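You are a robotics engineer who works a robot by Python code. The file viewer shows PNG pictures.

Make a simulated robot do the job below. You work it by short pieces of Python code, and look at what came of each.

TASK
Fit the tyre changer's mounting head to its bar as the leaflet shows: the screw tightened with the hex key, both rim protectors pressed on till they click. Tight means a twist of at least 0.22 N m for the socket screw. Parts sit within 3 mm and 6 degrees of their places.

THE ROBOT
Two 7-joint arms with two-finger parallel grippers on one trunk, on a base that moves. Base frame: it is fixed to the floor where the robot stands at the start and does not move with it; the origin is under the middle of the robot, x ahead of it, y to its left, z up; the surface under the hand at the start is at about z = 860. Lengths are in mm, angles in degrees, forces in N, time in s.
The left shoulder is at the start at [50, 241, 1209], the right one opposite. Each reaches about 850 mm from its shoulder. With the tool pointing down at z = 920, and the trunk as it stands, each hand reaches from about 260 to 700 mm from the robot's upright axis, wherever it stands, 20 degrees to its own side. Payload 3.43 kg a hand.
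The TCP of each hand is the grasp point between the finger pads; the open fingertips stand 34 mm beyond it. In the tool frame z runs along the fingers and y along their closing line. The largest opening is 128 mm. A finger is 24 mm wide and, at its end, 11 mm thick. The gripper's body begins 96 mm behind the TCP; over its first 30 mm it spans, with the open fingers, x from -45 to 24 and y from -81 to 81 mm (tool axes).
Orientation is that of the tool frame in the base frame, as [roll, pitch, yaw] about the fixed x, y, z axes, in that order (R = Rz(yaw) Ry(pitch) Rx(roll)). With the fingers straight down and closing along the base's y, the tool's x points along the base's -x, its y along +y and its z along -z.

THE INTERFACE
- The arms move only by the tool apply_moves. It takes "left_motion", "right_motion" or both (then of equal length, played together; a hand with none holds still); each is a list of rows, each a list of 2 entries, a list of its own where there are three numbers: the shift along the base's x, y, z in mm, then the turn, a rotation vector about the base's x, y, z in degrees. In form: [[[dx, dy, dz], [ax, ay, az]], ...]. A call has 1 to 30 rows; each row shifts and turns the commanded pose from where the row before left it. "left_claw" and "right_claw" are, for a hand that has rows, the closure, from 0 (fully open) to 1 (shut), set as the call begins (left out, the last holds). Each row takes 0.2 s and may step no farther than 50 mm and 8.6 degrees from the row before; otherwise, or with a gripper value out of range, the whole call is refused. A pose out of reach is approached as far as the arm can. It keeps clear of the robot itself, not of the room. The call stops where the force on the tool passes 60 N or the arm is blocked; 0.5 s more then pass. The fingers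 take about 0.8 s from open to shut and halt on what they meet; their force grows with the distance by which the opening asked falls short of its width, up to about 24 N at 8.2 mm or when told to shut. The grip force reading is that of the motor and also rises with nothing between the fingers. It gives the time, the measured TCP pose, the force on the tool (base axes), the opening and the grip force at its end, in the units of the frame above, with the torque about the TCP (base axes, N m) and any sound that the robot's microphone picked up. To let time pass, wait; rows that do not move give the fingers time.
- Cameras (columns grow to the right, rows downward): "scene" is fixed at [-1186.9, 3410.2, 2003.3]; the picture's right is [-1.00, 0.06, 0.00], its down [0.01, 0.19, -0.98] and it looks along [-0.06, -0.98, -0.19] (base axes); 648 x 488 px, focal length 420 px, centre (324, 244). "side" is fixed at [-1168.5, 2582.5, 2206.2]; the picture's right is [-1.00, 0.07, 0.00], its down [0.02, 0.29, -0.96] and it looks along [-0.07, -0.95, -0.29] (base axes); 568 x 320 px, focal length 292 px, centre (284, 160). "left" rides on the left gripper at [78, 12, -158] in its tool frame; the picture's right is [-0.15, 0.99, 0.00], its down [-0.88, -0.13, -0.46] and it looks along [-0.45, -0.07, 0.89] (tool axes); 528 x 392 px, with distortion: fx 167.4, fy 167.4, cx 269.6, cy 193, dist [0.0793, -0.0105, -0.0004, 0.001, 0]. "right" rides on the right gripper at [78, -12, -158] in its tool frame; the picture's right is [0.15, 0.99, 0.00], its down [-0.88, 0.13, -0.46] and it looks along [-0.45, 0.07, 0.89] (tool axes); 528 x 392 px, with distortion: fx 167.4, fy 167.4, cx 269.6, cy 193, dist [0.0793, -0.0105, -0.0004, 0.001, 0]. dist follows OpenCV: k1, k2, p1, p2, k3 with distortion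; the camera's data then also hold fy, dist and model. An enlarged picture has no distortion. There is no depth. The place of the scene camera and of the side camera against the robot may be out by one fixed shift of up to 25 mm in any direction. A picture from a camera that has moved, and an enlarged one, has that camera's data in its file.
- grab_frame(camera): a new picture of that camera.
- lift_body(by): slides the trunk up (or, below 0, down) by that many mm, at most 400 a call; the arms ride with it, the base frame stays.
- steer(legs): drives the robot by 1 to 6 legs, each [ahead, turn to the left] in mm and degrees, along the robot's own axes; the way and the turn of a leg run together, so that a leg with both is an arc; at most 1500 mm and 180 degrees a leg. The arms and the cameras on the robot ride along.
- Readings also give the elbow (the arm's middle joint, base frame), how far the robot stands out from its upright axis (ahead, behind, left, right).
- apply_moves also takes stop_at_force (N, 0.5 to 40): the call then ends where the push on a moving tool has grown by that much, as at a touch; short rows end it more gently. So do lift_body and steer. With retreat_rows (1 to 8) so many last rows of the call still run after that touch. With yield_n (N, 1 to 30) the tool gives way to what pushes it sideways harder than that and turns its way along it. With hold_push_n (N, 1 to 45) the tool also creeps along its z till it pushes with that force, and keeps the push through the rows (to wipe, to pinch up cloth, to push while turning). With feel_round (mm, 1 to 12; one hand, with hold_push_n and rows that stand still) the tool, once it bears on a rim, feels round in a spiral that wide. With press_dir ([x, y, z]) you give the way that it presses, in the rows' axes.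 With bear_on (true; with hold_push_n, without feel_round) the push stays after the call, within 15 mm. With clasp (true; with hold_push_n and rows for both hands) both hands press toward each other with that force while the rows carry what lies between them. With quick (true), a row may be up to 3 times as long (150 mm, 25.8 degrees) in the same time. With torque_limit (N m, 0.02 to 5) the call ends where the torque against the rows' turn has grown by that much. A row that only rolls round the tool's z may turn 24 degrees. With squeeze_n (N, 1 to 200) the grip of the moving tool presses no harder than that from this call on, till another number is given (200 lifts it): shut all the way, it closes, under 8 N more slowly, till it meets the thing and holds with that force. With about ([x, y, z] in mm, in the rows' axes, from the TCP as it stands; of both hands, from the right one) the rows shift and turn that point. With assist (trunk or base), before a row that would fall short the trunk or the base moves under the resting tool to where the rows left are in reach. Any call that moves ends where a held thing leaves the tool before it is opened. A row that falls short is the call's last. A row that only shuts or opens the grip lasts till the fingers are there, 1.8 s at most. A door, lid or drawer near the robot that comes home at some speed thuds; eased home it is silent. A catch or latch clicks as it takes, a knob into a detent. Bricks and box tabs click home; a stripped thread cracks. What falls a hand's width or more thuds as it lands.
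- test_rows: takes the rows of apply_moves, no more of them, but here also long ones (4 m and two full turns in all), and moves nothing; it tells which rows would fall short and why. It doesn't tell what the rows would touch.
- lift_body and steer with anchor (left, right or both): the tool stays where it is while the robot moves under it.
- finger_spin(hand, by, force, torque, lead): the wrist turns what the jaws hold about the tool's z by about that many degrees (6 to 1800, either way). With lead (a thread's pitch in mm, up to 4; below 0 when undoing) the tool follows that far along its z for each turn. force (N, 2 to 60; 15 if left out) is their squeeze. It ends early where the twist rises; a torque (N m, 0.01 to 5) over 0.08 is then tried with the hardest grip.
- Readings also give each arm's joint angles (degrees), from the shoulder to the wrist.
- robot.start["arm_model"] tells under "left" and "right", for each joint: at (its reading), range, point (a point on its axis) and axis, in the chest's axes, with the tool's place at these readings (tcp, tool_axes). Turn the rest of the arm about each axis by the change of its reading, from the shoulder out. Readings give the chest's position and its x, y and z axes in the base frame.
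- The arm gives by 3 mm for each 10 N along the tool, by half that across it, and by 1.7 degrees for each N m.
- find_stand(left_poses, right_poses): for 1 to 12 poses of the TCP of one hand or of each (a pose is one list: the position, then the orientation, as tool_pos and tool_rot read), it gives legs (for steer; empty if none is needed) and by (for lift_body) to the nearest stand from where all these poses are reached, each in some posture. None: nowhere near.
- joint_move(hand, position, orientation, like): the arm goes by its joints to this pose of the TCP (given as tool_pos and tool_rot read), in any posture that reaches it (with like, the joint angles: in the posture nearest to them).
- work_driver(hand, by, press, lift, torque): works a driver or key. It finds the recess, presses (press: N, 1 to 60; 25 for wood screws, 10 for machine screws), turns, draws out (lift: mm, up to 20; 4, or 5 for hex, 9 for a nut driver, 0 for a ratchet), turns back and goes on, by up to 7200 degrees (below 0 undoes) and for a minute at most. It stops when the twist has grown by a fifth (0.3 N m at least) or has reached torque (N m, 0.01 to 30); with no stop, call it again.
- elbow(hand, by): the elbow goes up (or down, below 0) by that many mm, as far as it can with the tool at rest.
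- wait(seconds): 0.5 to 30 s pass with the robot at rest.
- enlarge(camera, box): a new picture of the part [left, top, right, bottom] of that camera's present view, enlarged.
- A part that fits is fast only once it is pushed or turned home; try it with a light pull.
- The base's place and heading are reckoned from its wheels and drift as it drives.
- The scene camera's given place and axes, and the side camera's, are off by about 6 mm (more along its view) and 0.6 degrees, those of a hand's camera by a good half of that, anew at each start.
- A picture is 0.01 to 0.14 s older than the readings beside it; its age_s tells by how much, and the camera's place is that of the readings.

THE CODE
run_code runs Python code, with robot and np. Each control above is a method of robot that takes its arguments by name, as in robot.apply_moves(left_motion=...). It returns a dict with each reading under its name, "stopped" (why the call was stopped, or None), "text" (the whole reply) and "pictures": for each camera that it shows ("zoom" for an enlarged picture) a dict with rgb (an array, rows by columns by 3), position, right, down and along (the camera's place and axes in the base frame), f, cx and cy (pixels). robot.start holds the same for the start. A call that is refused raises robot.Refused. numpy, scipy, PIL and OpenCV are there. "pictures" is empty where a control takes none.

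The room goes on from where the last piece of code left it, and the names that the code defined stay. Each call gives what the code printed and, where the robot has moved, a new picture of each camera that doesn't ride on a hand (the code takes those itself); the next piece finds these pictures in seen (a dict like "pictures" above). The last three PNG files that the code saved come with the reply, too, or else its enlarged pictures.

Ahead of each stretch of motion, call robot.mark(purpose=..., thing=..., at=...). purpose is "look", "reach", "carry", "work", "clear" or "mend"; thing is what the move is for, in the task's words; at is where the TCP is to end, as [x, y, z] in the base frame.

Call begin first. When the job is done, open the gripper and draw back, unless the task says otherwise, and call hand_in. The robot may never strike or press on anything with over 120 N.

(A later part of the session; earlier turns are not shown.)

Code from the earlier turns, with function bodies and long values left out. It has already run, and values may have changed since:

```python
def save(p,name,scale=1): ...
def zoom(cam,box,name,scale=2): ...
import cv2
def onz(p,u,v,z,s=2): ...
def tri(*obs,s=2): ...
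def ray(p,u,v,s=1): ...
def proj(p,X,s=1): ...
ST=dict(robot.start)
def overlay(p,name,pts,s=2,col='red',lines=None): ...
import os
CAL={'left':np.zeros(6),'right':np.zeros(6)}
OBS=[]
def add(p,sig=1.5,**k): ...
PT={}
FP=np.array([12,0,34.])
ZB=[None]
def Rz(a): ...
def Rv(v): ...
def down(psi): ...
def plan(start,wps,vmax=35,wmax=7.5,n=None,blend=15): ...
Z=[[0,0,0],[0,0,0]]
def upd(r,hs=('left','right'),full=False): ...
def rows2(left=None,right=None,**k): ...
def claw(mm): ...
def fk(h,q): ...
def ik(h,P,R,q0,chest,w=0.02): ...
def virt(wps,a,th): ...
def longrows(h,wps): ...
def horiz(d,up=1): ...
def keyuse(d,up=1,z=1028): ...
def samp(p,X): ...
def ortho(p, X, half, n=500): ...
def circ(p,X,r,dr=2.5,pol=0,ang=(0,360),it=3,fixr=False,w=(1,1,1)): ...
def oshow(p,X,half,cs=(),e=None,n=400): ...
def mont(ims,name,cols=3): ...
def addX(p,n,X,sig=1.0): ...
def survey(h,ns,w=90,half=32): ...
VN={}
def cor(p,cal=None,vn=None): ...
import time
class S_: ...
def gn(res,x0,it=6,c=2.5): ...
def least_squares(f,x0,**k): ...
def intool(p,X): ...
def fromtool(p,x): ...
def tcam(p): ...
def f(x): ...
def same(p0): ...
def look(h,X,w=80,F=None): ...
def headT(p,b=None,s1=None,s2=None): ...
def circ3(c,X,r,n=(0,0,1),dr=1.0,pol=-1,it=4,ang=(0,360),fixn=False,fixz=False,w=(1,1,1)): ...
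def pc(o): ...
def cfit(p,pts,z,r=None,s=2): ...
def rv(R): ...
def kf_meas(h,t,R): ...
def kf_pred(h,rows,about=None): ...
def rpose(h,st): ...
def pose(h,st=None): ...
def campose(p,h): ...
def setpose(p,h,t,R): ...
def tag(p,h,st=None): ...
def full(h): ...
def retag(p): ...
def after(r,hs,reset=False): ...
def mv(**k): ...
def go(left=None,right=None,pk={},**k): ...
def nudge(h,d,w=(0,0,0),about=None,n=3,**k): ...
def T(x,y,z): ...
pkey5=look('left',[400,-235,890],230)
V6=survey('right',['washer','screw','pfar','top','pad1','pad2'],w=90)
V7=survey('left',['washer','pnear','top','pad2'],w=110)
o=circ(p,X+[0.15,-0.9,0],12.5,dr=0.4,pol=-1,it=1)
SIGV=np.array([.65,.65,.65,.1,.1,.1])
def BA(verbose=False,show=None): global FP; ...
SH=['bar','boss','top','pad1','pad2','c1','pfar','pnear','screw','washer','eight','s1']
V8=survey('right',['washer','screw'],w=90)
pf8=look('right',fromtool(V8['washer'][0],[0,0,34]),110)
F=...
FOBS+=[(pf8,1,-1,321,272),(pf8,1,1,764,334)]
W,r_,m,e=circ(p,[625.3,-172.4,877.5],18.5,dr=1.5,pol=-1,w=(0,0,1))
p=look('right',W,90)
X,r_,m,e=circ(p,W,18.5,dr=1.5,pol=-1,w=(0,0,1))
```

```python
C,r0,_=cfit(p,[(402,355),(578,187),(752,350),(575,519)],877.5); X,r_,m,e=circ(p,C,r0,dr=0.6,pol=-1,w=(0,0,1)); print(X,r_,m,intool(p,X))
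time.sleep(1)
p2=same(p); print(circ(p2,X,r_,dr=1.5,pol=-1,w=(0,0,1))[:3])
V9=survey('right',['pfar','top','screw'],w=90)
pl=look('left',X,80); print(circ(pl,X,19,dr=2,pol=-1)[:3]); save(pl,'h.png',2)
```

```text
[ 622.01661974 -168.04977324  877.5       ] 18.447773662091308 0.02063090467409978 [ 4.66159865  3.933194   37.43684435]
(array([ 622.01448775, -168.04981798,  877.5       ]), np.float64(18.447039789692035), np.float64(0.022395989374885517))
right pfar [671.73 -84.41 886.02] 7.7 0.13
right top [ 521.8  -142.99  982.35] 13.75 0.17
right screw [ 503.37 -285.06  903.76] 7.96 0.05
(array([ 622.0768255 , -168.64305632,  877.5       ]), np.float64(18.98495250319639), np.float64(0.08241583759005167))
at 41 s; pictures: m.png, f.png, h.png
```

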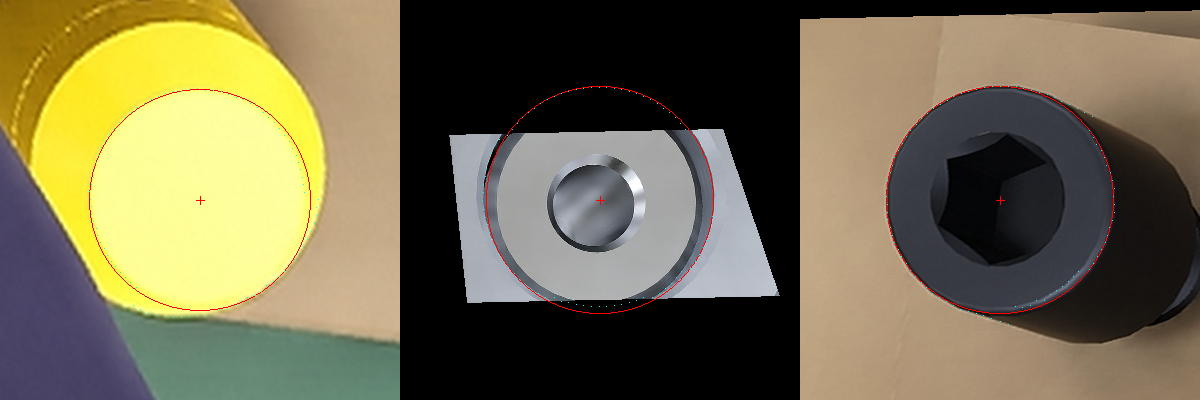

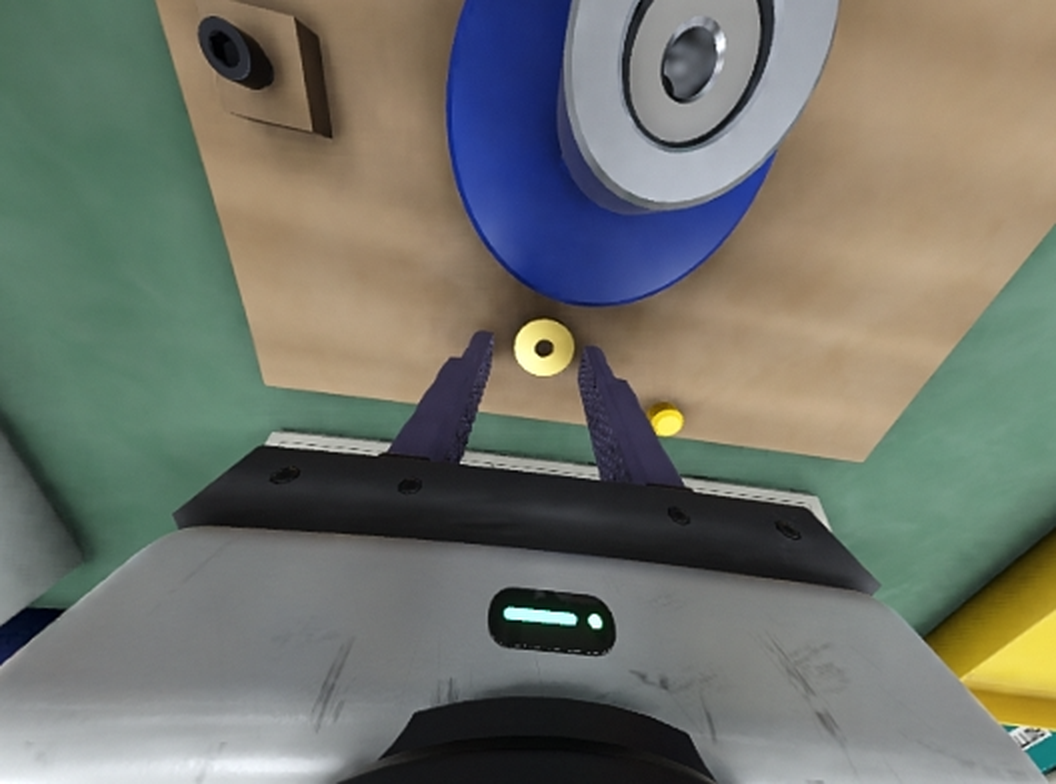

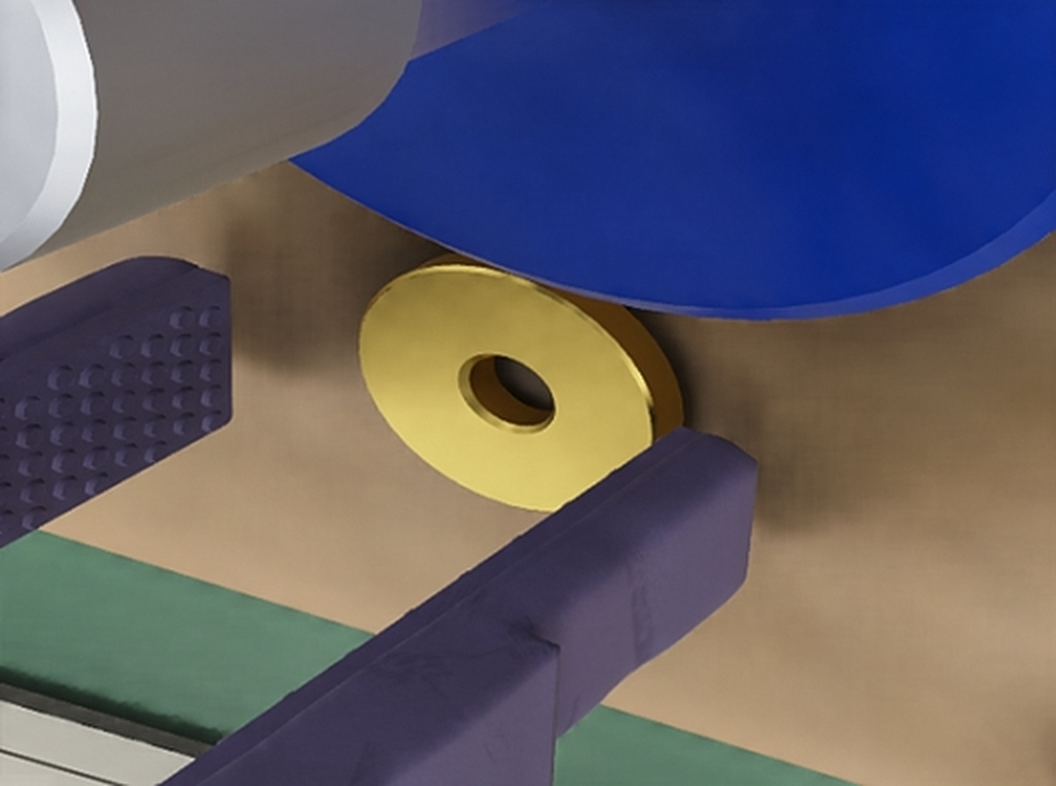

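```python
addX(V9['screw'][0],'screw',V9['screw'][1]+[-0.1,-0.15,0],3); addX(V9['pfar'][0],'pfar',V9['pfar'][1],2)
o=circ(V9['top'][0],V9['top'][1]+[0.35,-0.45,0],6.0,dr=0.4,pol=0,it=1); print(o[:3]); addX(V9['top'][0],'bar',o[0],4)
PT['washer3']=X.copy(); addX(p,'washer3',X,1.5); addX(pl,'washer3',circ(pl,X,19,dr=2,pol=-1)[0]+[0.35,-0.35,0],2.5)
W=X.copy(); t,R=pose('right'); d=W-t
r=mv(right_motion=[T(d[0]*.5,d[1]*.5,-1),T(d[0]*.5,d[1]*.5,-2),T(0,0,-2),T(0,0,-1.3),T(0,0,-1.2)],stop_at_force=3)
p=look('right',W,90); X,r_,m,e=circ(p,W,18.5,dr=1.5,pol=-1,w=(0,0,1)); print(X,r_,m,intool(p,X))
pl=same(pl); save(pl,'h.png',2)
```

```text
(array([ 522.19591067, -143.42971095,  982.34569587]), np.float64(5.980866514022066), np.float64(0.008629773046921585))
clock: 41.9
right_tool_pos: [622.7, -167.6, 909.1]
right_tool_rot: [-180.0, 0.1, 173.1]
right_contact_force: [-0.5, 0.0, 0.4]
right_torque: [-0.01, -0.01, 0.01]
right_opening: 54.3
right_gripper_force: 0.1
right_joint angles: [84.7, 14.8, -93.1, 60.2, 87.8, -83.6, 46.2]
right joints allow a turn about the tool's z of: [120.0, -210.0]
stops so far: 1
right est [ 622.13 -167.98  907.71]
[ 621.80878146 -168.54781745  877.5       ] 18.412071042504074 0.023196465007448097 [ 0.27482946 -0.78822562 30.50323822]
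at 42 s; pictures: scene, side, h.png
```

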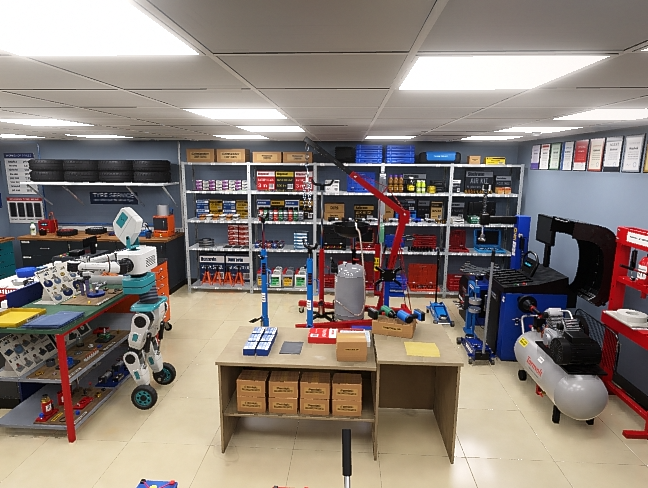

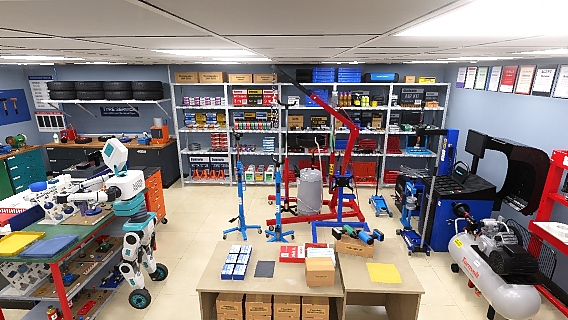

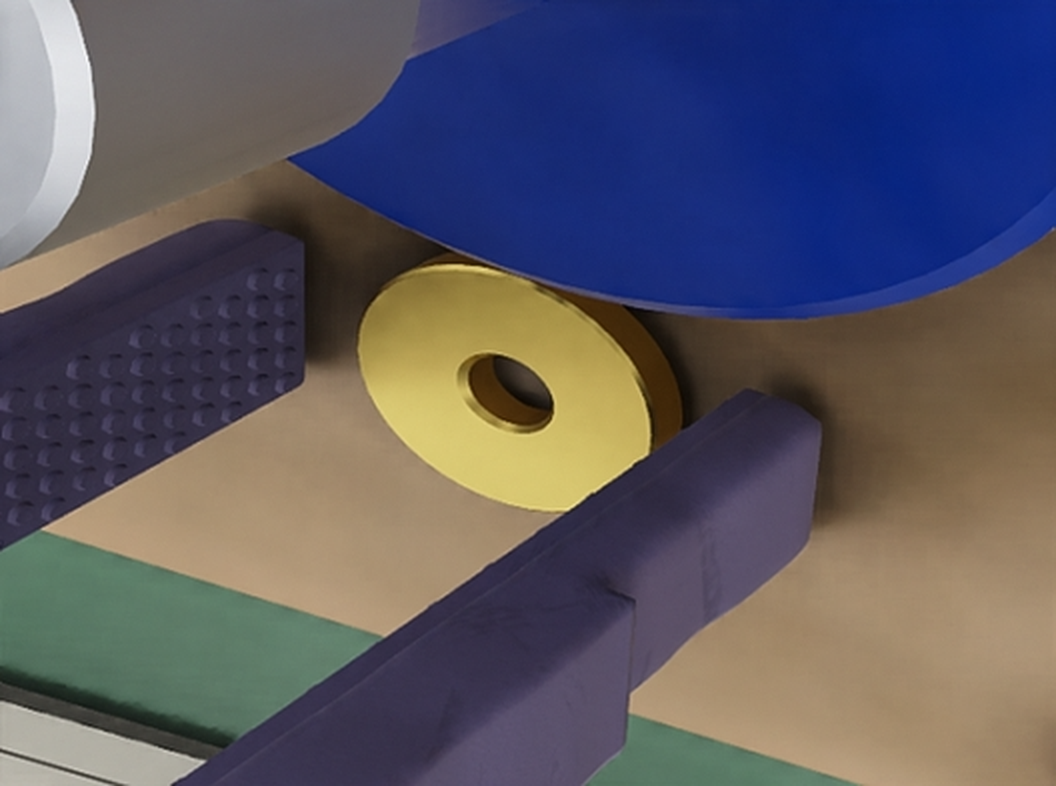

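```python
def at_xy(p,u,v,X):
    o,d=ray(cor(p),u,v,2); s=((X[:2]-o[:2])@d[:2])/(d[:2]@d[:2]); return o+s*d
for sx,(u,v) in ((1,(304,240)),(-1,(304,383))):
    Xf=fromtool(p,[sx*11.76,-(54.3/2+0.7),33.8]); print(Xf.round(2),at_xy(pl,u,v,Xf).round(2))
print(circ(pl,X,19,dr=2,pol=-1)[:3])
C,r0,an=cfit(pl,[(610,298),(655,345),(678,390),(682,420)],872.5,r=19); print(C)
print(at_xy(pl,506,393,X))
```

```text
[ 607.14 -194.03  874.21] [ 606.94 -194.19  875.51]
[ 630.49 -196.87  874.22] [ 630.12 -197.2   875.34]
(array([ 622.05146186, -168.75929375,  877.5       ]), np.float64(18.993561554103668), np.float64(0.08587080401376923))
[ 622.32822972 -168.88396412  872.5       ]
[ 621.74468756 -168.6113918   878.1789926 ]
at 42 s; pictures: none, as the robot has not moved
```

```python
r=mv(right_motion=[T(-0.2,-0.5,-1.4),Z,Z,Z,Z,Z],right_claw=1.0,squeeze_n=14)
pw=same(p); X,r_,m,e=circ(pw,X,18.5,dr=1.5,pol=-1,w=(0,0,1)); wT=intool(pw,X); print(X,r_,m,wT)
if 34<ST['right_opening']<40 and ST['right_gripper_force']>6:
    robot.mark(purpose='carry',thing='washer',at=[521.8,-143.3,1017])
    Rw=down(-7); Pt=np.array([521.8,-143.3,982.4+5+8])-Rw@wT; t,R=pose('right')
    r=go(right=[(t+[0,0,50],Rw),(t+[-20,5,125],Rw),(Pt+[12,-3,10],Rw),(Pt,Rw)],pk=dict(vmax=28,blend=12))
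    pw2=same(p); save(pw2,'h.png',2); pc(circ3(pw2,fromtool(pw2,wT),18.45,dr=0.6,fixz=True,w=(0,0,1)))
    pl=look('left',PT['top']+[0,0,8],110); save(pl,'hl.png',2)
```

```text
clock: 43.2
right_tool_pos: [621.9, -167.7, 907.1]
right_tool_rot: [-180.0, 0.0, 173.1]
right_contact_force: [-1.1, -0.4, 0.2]
right_mean force: [-0.29, 0.13, 0.06]
right_torque: [0.05, -0.03, -0.01]
right_opening: 36.4
right_gripper_force: 13.3
right_joint angles: [84.5, 14.8, -93.1, 60.1, 87.6, -83.4, 46.2]
right joints allow a turn about the tool's z of: [120.0, -210.0]
stops so far: 1
right est [ 621.95 -168.2   906.67]
[ 622.55017835 -168.43800745  877.5       ] 18.541282151701964 0.023888304679342554 [-0.47067621 -0.12381644 29.29424893]
clock: 45.7
right_tool_pos: [519.5, -144.0, 1024.4]
right_tool_rot: [-180.0, 0.0, 173.1]
right_contact_force: [0.1, -0.1, 0.3]
right_torque: [0.01, 0.02, -0.01]
right_opening: 36.4
right_gripper_force: 13.2
right_joint angles: [96.4, 25.7, -89.3, 92.5, 96.0, -93.2, 67.5]
right joints allow a turn about the tool's z of: [100.0, -240.0]
stops so far: 1
right est [ 520.82 -143.37 1024.61]
[ 521.11 -143.73  995.38] tilt [-0.14  0.16] r 18.5 m 0.024
at 46 s; pictures: scene, side, h.png, hl.png
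```

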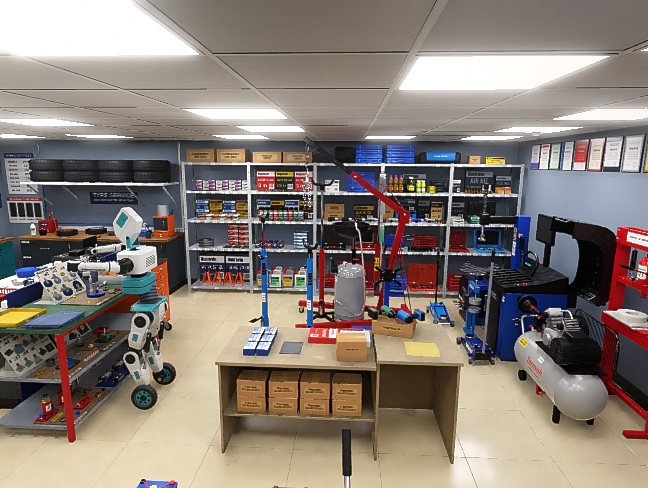

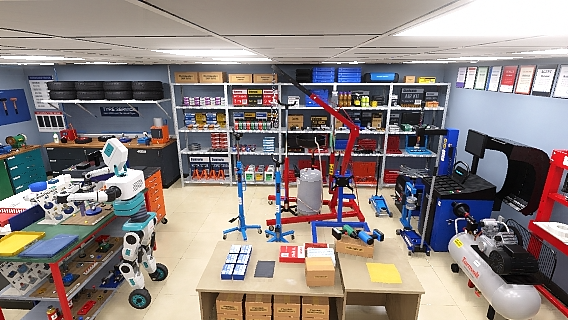

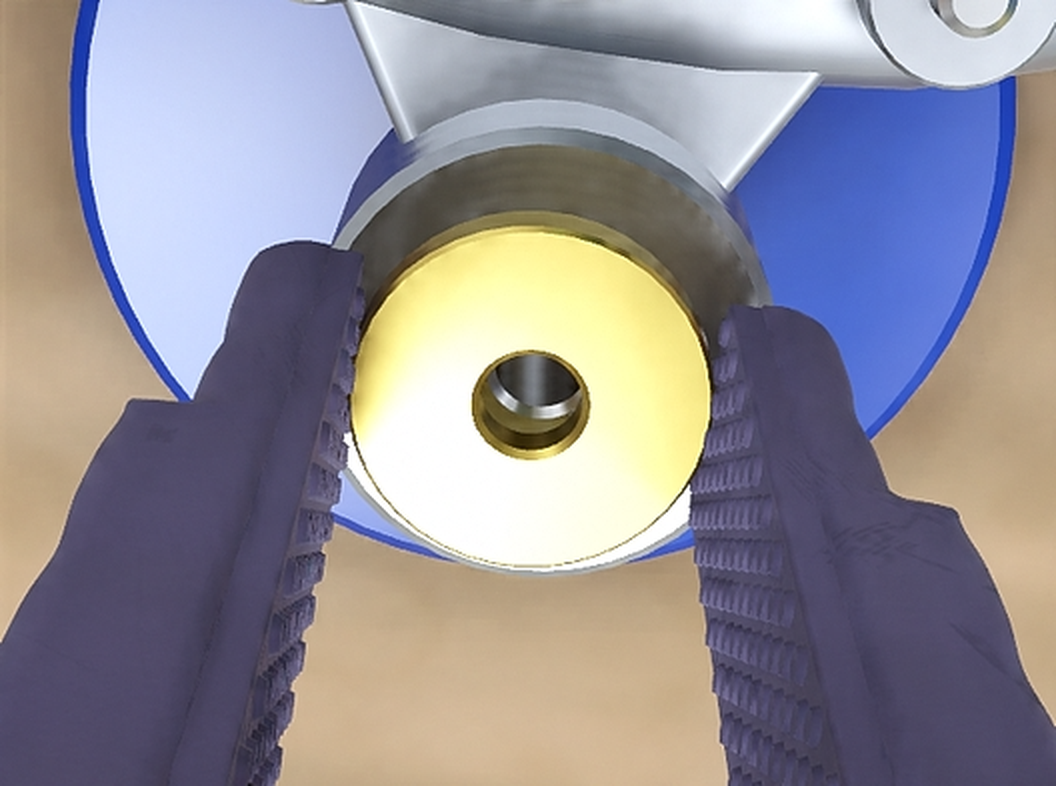

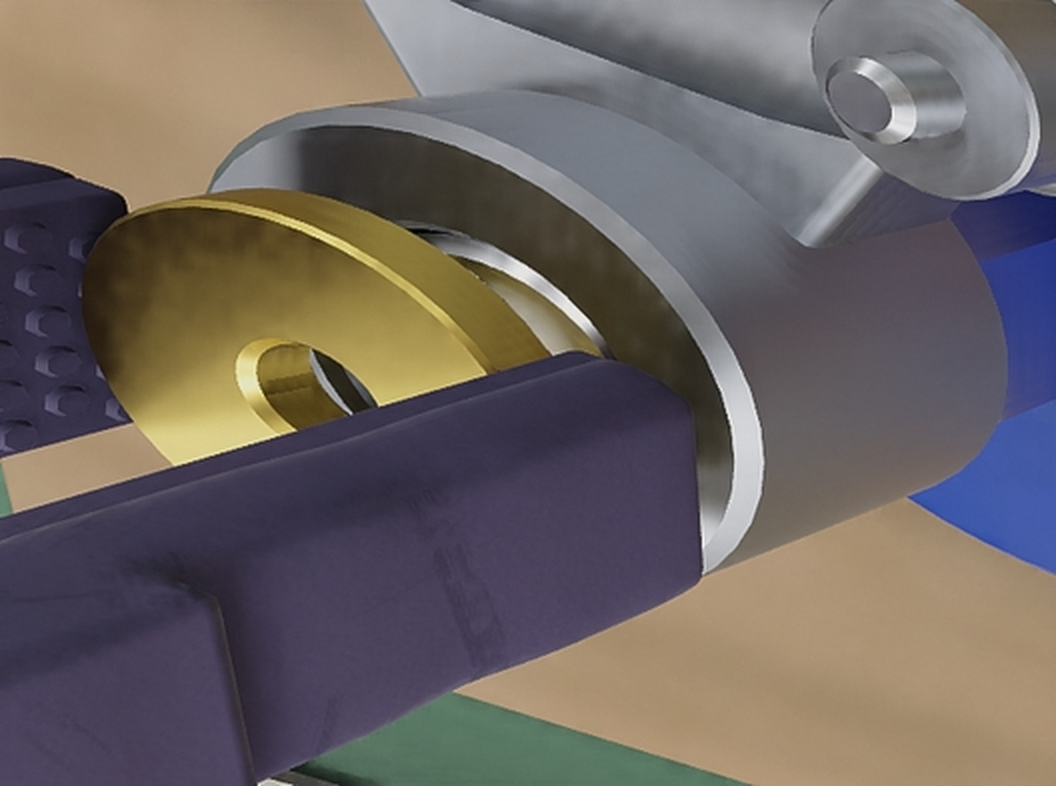

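```python
def cf(p,pts,z,r=None,dr=0.4,pol=0,**k):
    C,r0,an=cfit(p,pts,z,r); o=circ(p,C,r0,dr=dr,ang=an,it=1,pol=pol,fixr=r is not None,**k); print('  ',o[0].round(2),round(o[1],2),round(o[2],3)); return o[0]
def triX(*o): return tri(*[(cor(p),*proj(cor(p),X,2)[0]) for p,X in o])
def tri(*obs,s=2):
    A=np.zeros((3,3));b=np.zeros(3);rs=[]
    for p,u,v in obs:
        o,d=ray(cor(p),u,v,s); M=np.eye(3)-np.outer(d,d);A+=M;b+=M@o;rs.append((o,M))
    X=np.linalg.solve(A,b); return X.round(2),[round(float(np.linalg.norm(M@(X-o))),2) for o,M in rs]
wr=np.array([521.11,-143.73,995.38])
br=cf(pw2,[(350,250),(420,180),(545,143),(660,180),(730,240),(757,300)],982.4,pol=1)
hr=cf(pw2,[(490,385),(505,408),(535,419),(565,412),(580,398)],980.4,r=6.0,pol=-1)
wl=cf(pl,[(165,457),(100,360),(84,290),(120,222),(200,206),(330,248),(430,320),(475,372)],995.4,r=18.5)
bl=cf(pl,[(310,127),(420,137),(540,190),(650,290),(720,405),(733,480),(715,535)],982.4,pol=1)
print(triX((pw2,wr),(pl,wl)),triX((pw2,br),(pl,bl)))
```

```text
[ 521.58 -142.61  982.4 ] 24.23 0.035
   [ 522.99 -142.68  980.4 ] 6.0 0.041
   [ 520.09 -144.18  995.4 ] 18.5 0.034
   [ 520.26 -142.7   982.4 ] 24.09 0.089
(array([ 520.41, -143.84,  995.79]), [0.5, 0.5]) (array([ 520.91, -142.74,  982.47]), [0.61, 0.61])
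at 46 s; pictures: none, as the robot has not moved
```

```python
r=mv(right_motion=[T(0.5,0.55,-1.5),T(0.5,0.55,-2.5),T(0,0,-2),T(0,0,-1.2),T(0,0,-0.8),T(0,0,-0.8)],stop_at_force=2.5)
pw3=same(p); save(pw3,'h.png',2); o=circ3(pw3,fromtool(pw3,wT),18.45,dr=0.6,fixz=True,w=(0,0,1)); pc(o)
pl=same(pl); save(pl,'hl.png',2)
```

```text
clock: 47.5
right_tool_pos: [522.2, -141.5, 1016.7]
right_tool_rot: [-180.0, 0.1, 173.1]
right_contact_force: [0.7, -0.3, 0.7]
right_torque: [-0.03, -0.03, -0.02]
right_opening: 36.4
right_gripper_force: 13.2
right_joint angles: [95.6, 25.1, -89.6, 91.7, 95.3, -92.7, 67.3]
right joints allow a turn about the tool's z of: [100.0, -240.0]
stops so far: 1
stopped in row 6 (right hand): the force on the tool changed by as much as was asked; the commanded pose now lies on the row's line, as far along as the tool got
right est [ 522.2 -141.5 1016.7]
[ 523.04 -141.53  988.  ] tilt [-1.26  0.05] r 18.5 m 0.023
at 47 s; pictures: scene, side, h.png, hl.png
```

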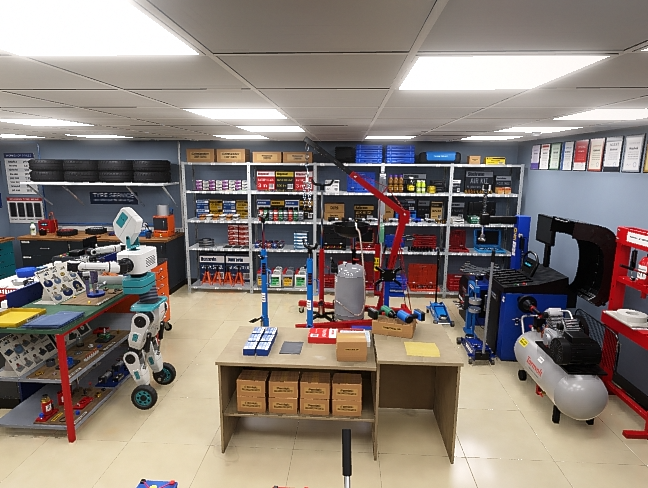

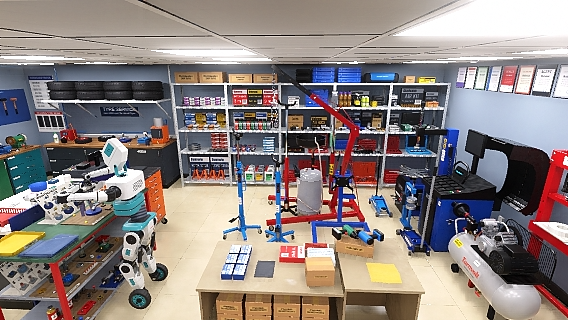

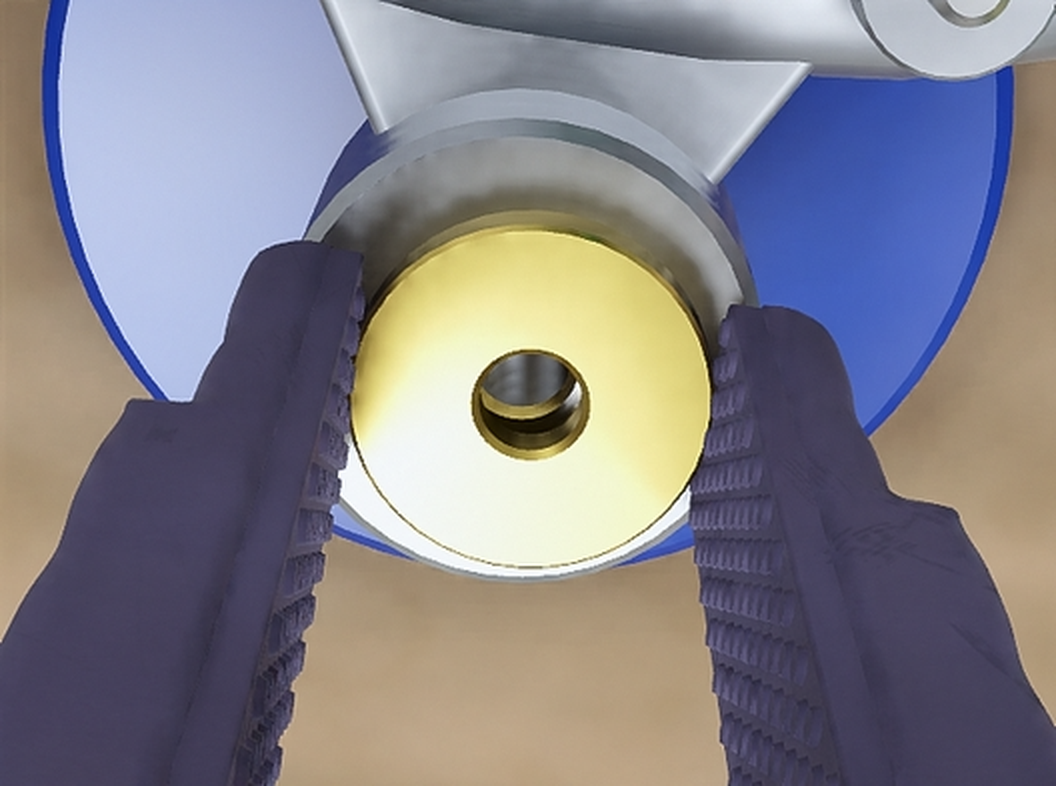

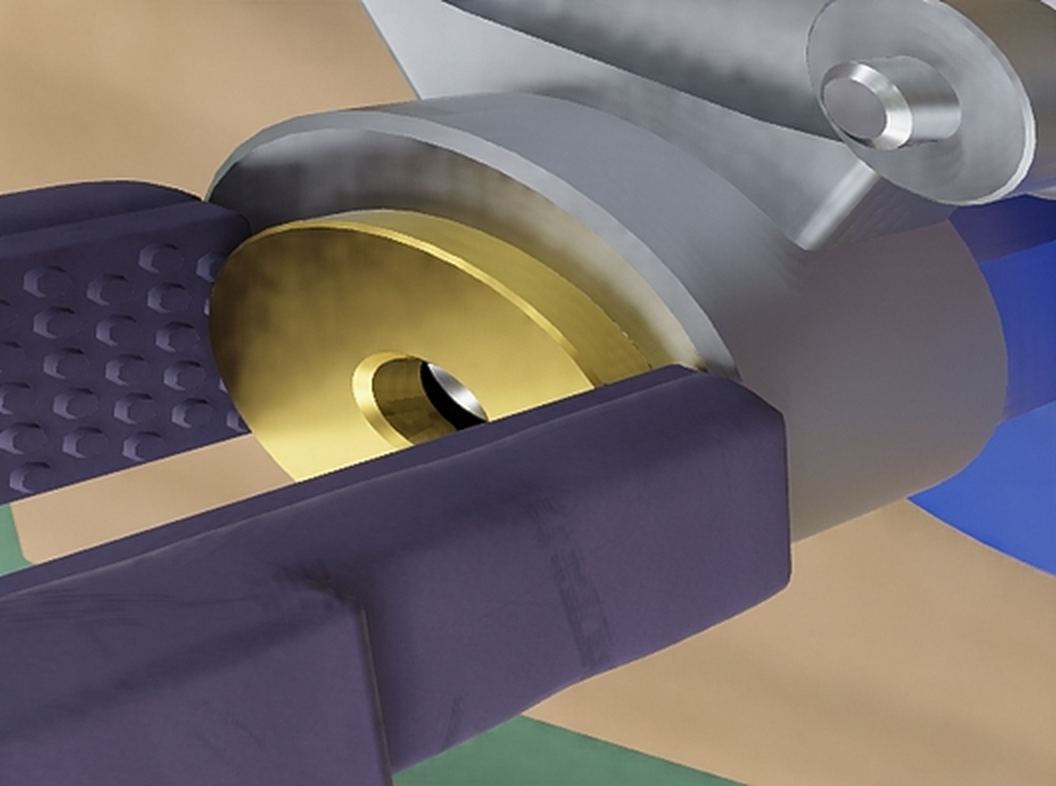

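```python
zt=o[0][2]
br=cf(pw3,[(330,235),(400,170),(525,135),(650,175),(715,235),(742,295)],zt-5,pol=-1,dr=0.6)
hr=cf(pw3,[(484,403),(500,416),(525,421),(555,411),(574,388)],zt-6.5,r=6.0,pol=-1)
print(o[0])
```

```text
[ 520.32 -142.6   983.  ] 23.9 0.044
   [ 521.42 -142.46  981.5 ] 6.0 0.054
[ 523.0351396  -141.52829751  987.99925349]
at 47 s; pictures: none, as the robot has not moved
```

```python
wl=cf(pl,[(290,474),(228,385),(209,310),(245,243),(325,226),(450,265),(550,338),(588,385)],987.5,r=18.5)
bl=cf(pl,[(225,185),(310,129),(420,139),(540,192),(650,292),(695,358)],982.4,pol=0,r=24.1)
print(triX((pw3,o[0]),(pl,wl)),triX((pw3,br),(pl,bl)))
print(circ(pl,onz(cor(pl),920,98,975.3),10,dr=0.8,pol=0)[:3])
```

```text
[ 523.45 -143.11  987.5 ] 18.5 0.103
   [ 520.73 -142.62  982.4 ] 24.1 0.062
(array([ 522.58, -141.55,  988.88]), [0.08, 0.08]) (array([ 520.64, -142.59,  982.41]), [0.08, 0.08])
(array([ 481.54871805, -100.83640765,  975.3       ]), np.float64(10.513144253743071), np.float64(0.09382119773472652))
at 47 s; pictures: none, as the robot has not moved
```

```python
r=mv(right_motion=[T(-0.6,-0.45,0),T(-0.6,-0.45,-0.2)])
pw4=same(p); save(pw4,'h.png',2); o=circ3(pw4,fromtool(pw4,wT),18.45,dr=0.6,fixz=True,w=(0,0,1)); pc(o); zt=o[0][2]
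print(circ(pw4,o[0]+[-0.7,0,-6],24.0,dr=1.0,pol=-1,ang=(115,230))[:3])
print(circ(pw4,o[0]+[0,0,-7.5],6.0,dr=1.0,pol=-1,ang=(-50,50),fixr=True)[:3])
pl=same(pl); save(pl,'hl.png',2)
```

```text
clock: 48.2
right_tool_pos: [520.5, -143.2, 1017.5]
right_tool_rot: [-180.0, 0.1, 173.1]
right_contact_force: [-0.3, -0.5, -0.1]
right_torque: [-0.03, -0.02, 0.01]
right_opening: 36.4
right_gripper_force: 13.5
right_joint angles: [95.7, 25.5, -89.5, 92.3, 95.3, -92.7, 67.5]
right joints allow a turn about the tool's z of: [100.0, -240.0]
stops so far: 1
right est [ 521.11 -142.56 1017.23]
[ 521.49 -142.68  988.06] tilt [-1.31  0.05] r 18.5 m 0.023
(array([ 520.16718349, -142.77172926,  982.05833292]), np.float64(23.999292264143463), np.float64(0.04373395748109843))
(array([ 521.46512574, -142.75347044,  980.55833292]), np.float64(6.0), np.float64(0.0200824879032222))
Traceback (most recent call last):
  File "code50", line 5, in <module>
    pl=same(pl); save(pl,'hl.png',2)
  File "code26", line 5, in same
    return tag(robot.enlarge(camera=p0['hand'],box=p0['box'])['pictures']['zoom'],p0['hand'])
                                                   ~~^^^^^^^
KeyError: 'box'
at 48 s; pictures: scene, side, h.png
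```

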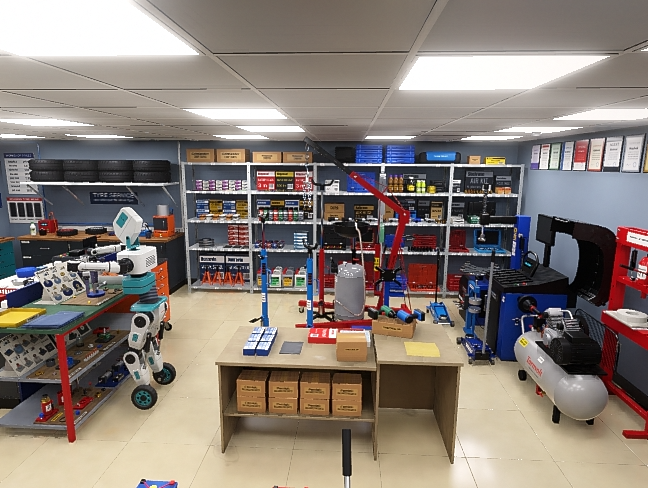

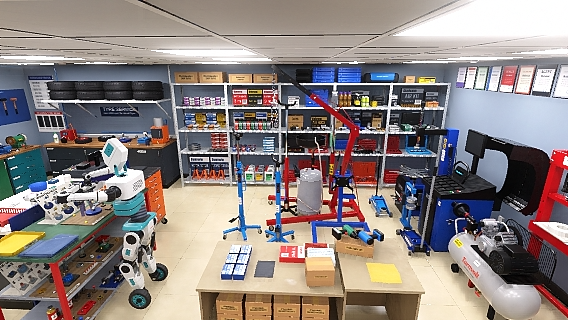

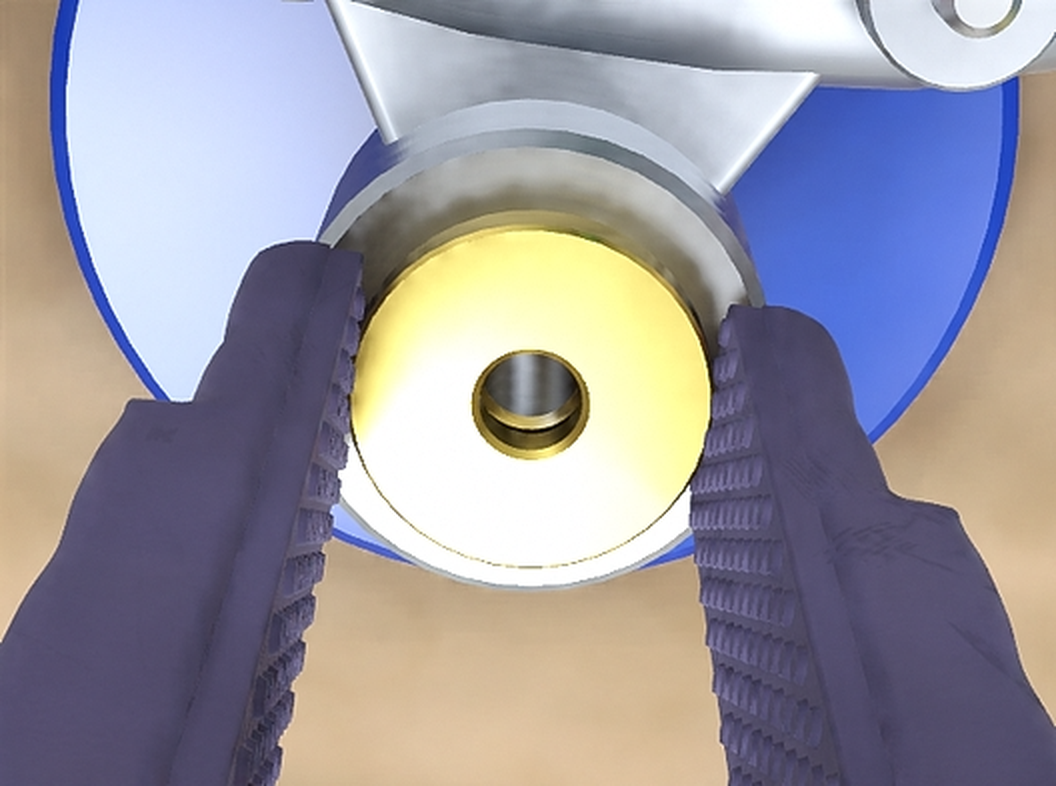

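```python
def same(p0):
    p=tag(robot.enlarge(camera=p0['hand'],box=p0['box'])['pictures']['zoom'],p0['hand']); p['box']=p0['box']; return p
PR=p
robot.mark(purpose='clear',thing='washer',at=[521,-143,1040])
r=mv(right_motion=[Z],right_claw=claw(48))
pw5=same(PR); pc(circ3(pw5,o[0],18.45,dr=0.8,fixz=True,w=(0,0,1)))
S=np.array([503.3,-286.2,903.7]); t,R=pose('right')
robot.mark(purpose='reach',thing='socket screw',at=[S[0],S[1],929])
r=go(right=[(t+[0,0,26],R),((506,-265,1036),R),((S[0],S[1],1000),R),((S[0],S[1],948),R)],pk=dict(vmax=32,blend=9))
ps=look('right',S,70); X,r_,m,e=circ(ps,S,8,dr=2,pol=0); print(X,r_,m,intool(ps,X)); save(ps,'h.png',2)
PL=look('left',PT['top']+[0,0,12],110); save(PL,'hl.png',2)
```

```text
clock: 49.0
right_tool_pos: [520.4, -143.3, 1017.6]
right_tool_rot: [-179.9, 0.0, 172.8]
right_contact_force: [-1.1, 1.1, -1.4]
right_mean force: [-0.14, 0.13, -0.46]
right_torque: [-0.01, 0.04, -0.04]
right_opening: 48.2
right_gripper_force: 0.1
right_joint angles: [95.6, 25.5, -89.5, 92.3, 95.3, -92.7, 67.8]
right joints allow a turn about the tool's z of: [100.0, -240.0]
stops so far: 1
right est [ 521.08 -142.48 1017.35]
[ 521.32 -142.69  988.06] tilt [-1.87 -0.53] r 18.51 m 0.023
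clock: 51.5
right_tool_pos: [505.0, -287.5, 947.7]
right_tool_rot: [-179.9, -0.1, 172.8]
right_contact_force: [0.1, -0.5, -0.2]
right_torque: [-0.03, -0.04, 0.01]
right_opening: 48.2
right_gripper_force: 0.2
right_joint angles: [87.6, 47.9, -91.5, 100.0, 87.9, -87.1, 53.0]
right joints allow a turn about the tool's z of: [120.0, -220.0]
stops so far: 1
right est [ 503.93 -286.69  947.89]
[ 503.51632361 -286.67131176  903.7       ] 8.080326983994164 0.04897306214050978 [ 0.34860701 -0.21408607 44.1764615 ]
at 51 s; pictures: scene, side, h.png, hl.png
```

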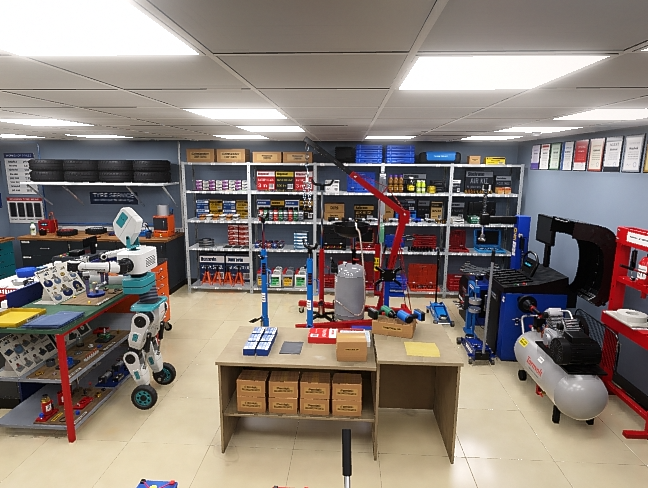

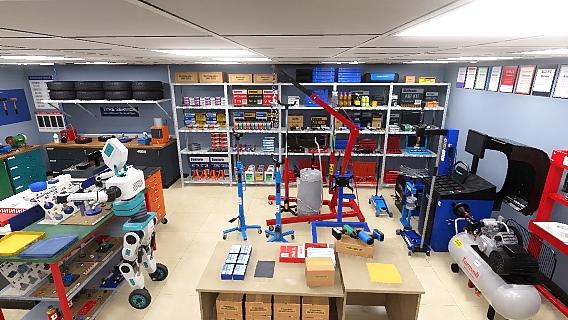

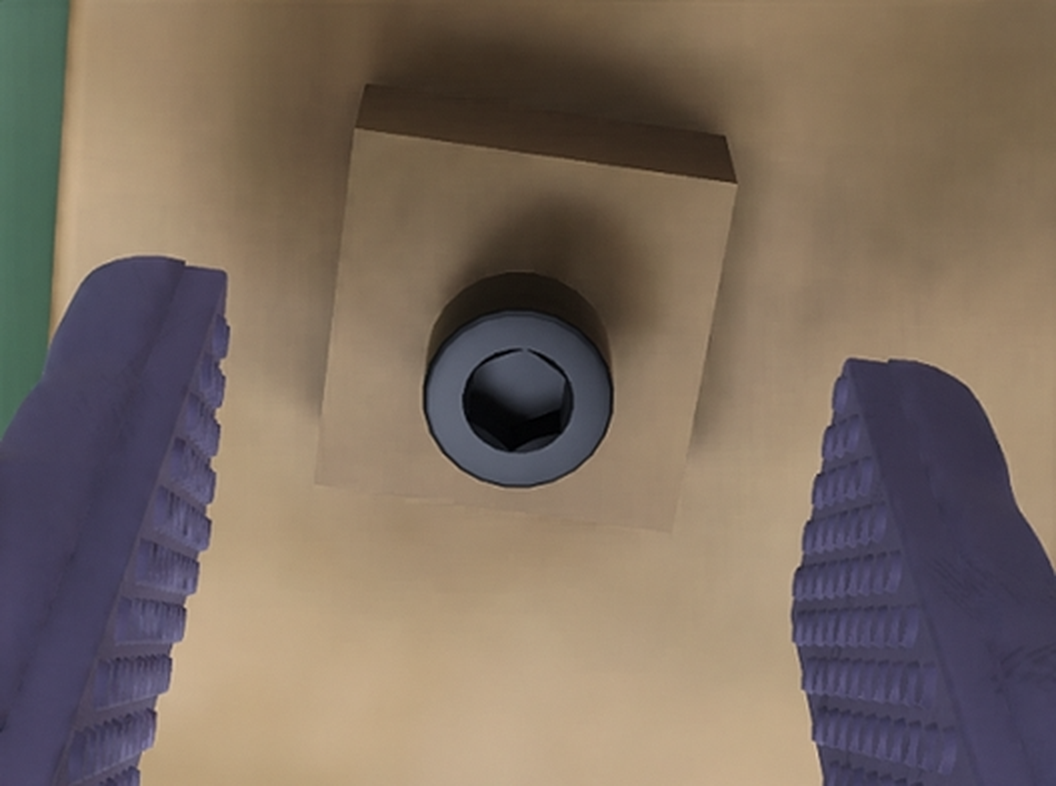

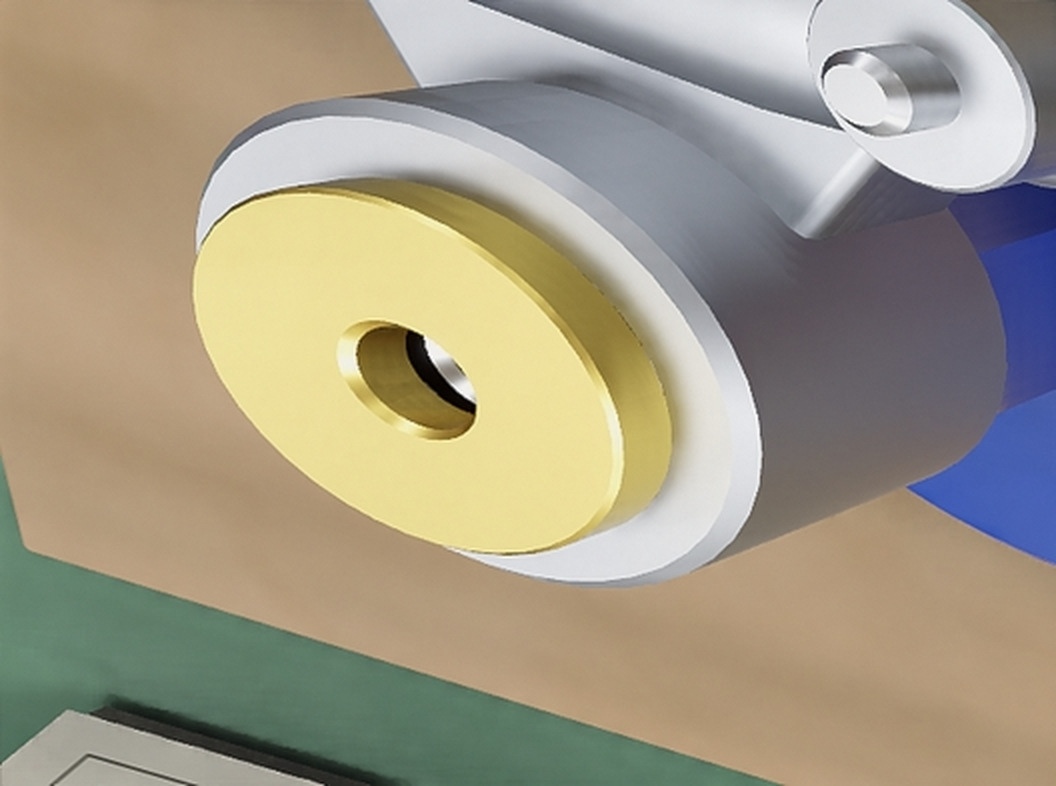

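```python
addX(ps,'screw',X,2); d=X-pose('right')[0]
r=nudge('right',[d[0],d[1],-18.6],rv(down(-7)@pose('right')[1].T),n=5,right_claw=claw(26))
ps=look('right',S,70); X,r_,m,e=circ(ps,S,8,dr=2,pol=0); print(X,r_,m,intool(ps,X)); save(ps,'h.png',2)
z=zoom('scene',[92,282,118,301],'z1.png')
```

```text
clock: 52.9
right_tool_pos: [503.8, -288.5, 929.2]
right_tool_rot: [-179.9, -0.1, 172.8]
right_contact_force: [0.9, -0.4, -0.8]
right_torque: [0.02, -0.02, 0.02]
right_opening: 26.3
right_gripper_force: 0.0
right_joint angles: [86.2, 47.9, -93.1, 99.9, 86.6, -84.7, 53.0]
right joints allow a turn about the tool's z of: [120.0, -220.0]
stops so far: 1
right est [ 503.58 -287.09  929.26]
[ 502.78500328 -286.47187228  903.7       ] 8.001353047637627 0.04246194395721137 [ 0.74173753  0.51463436 25.93899078]
16.00 times; it has an f, cx and cy of its own
at 53 s; pictures: scene, side, h.png, z1.png
```

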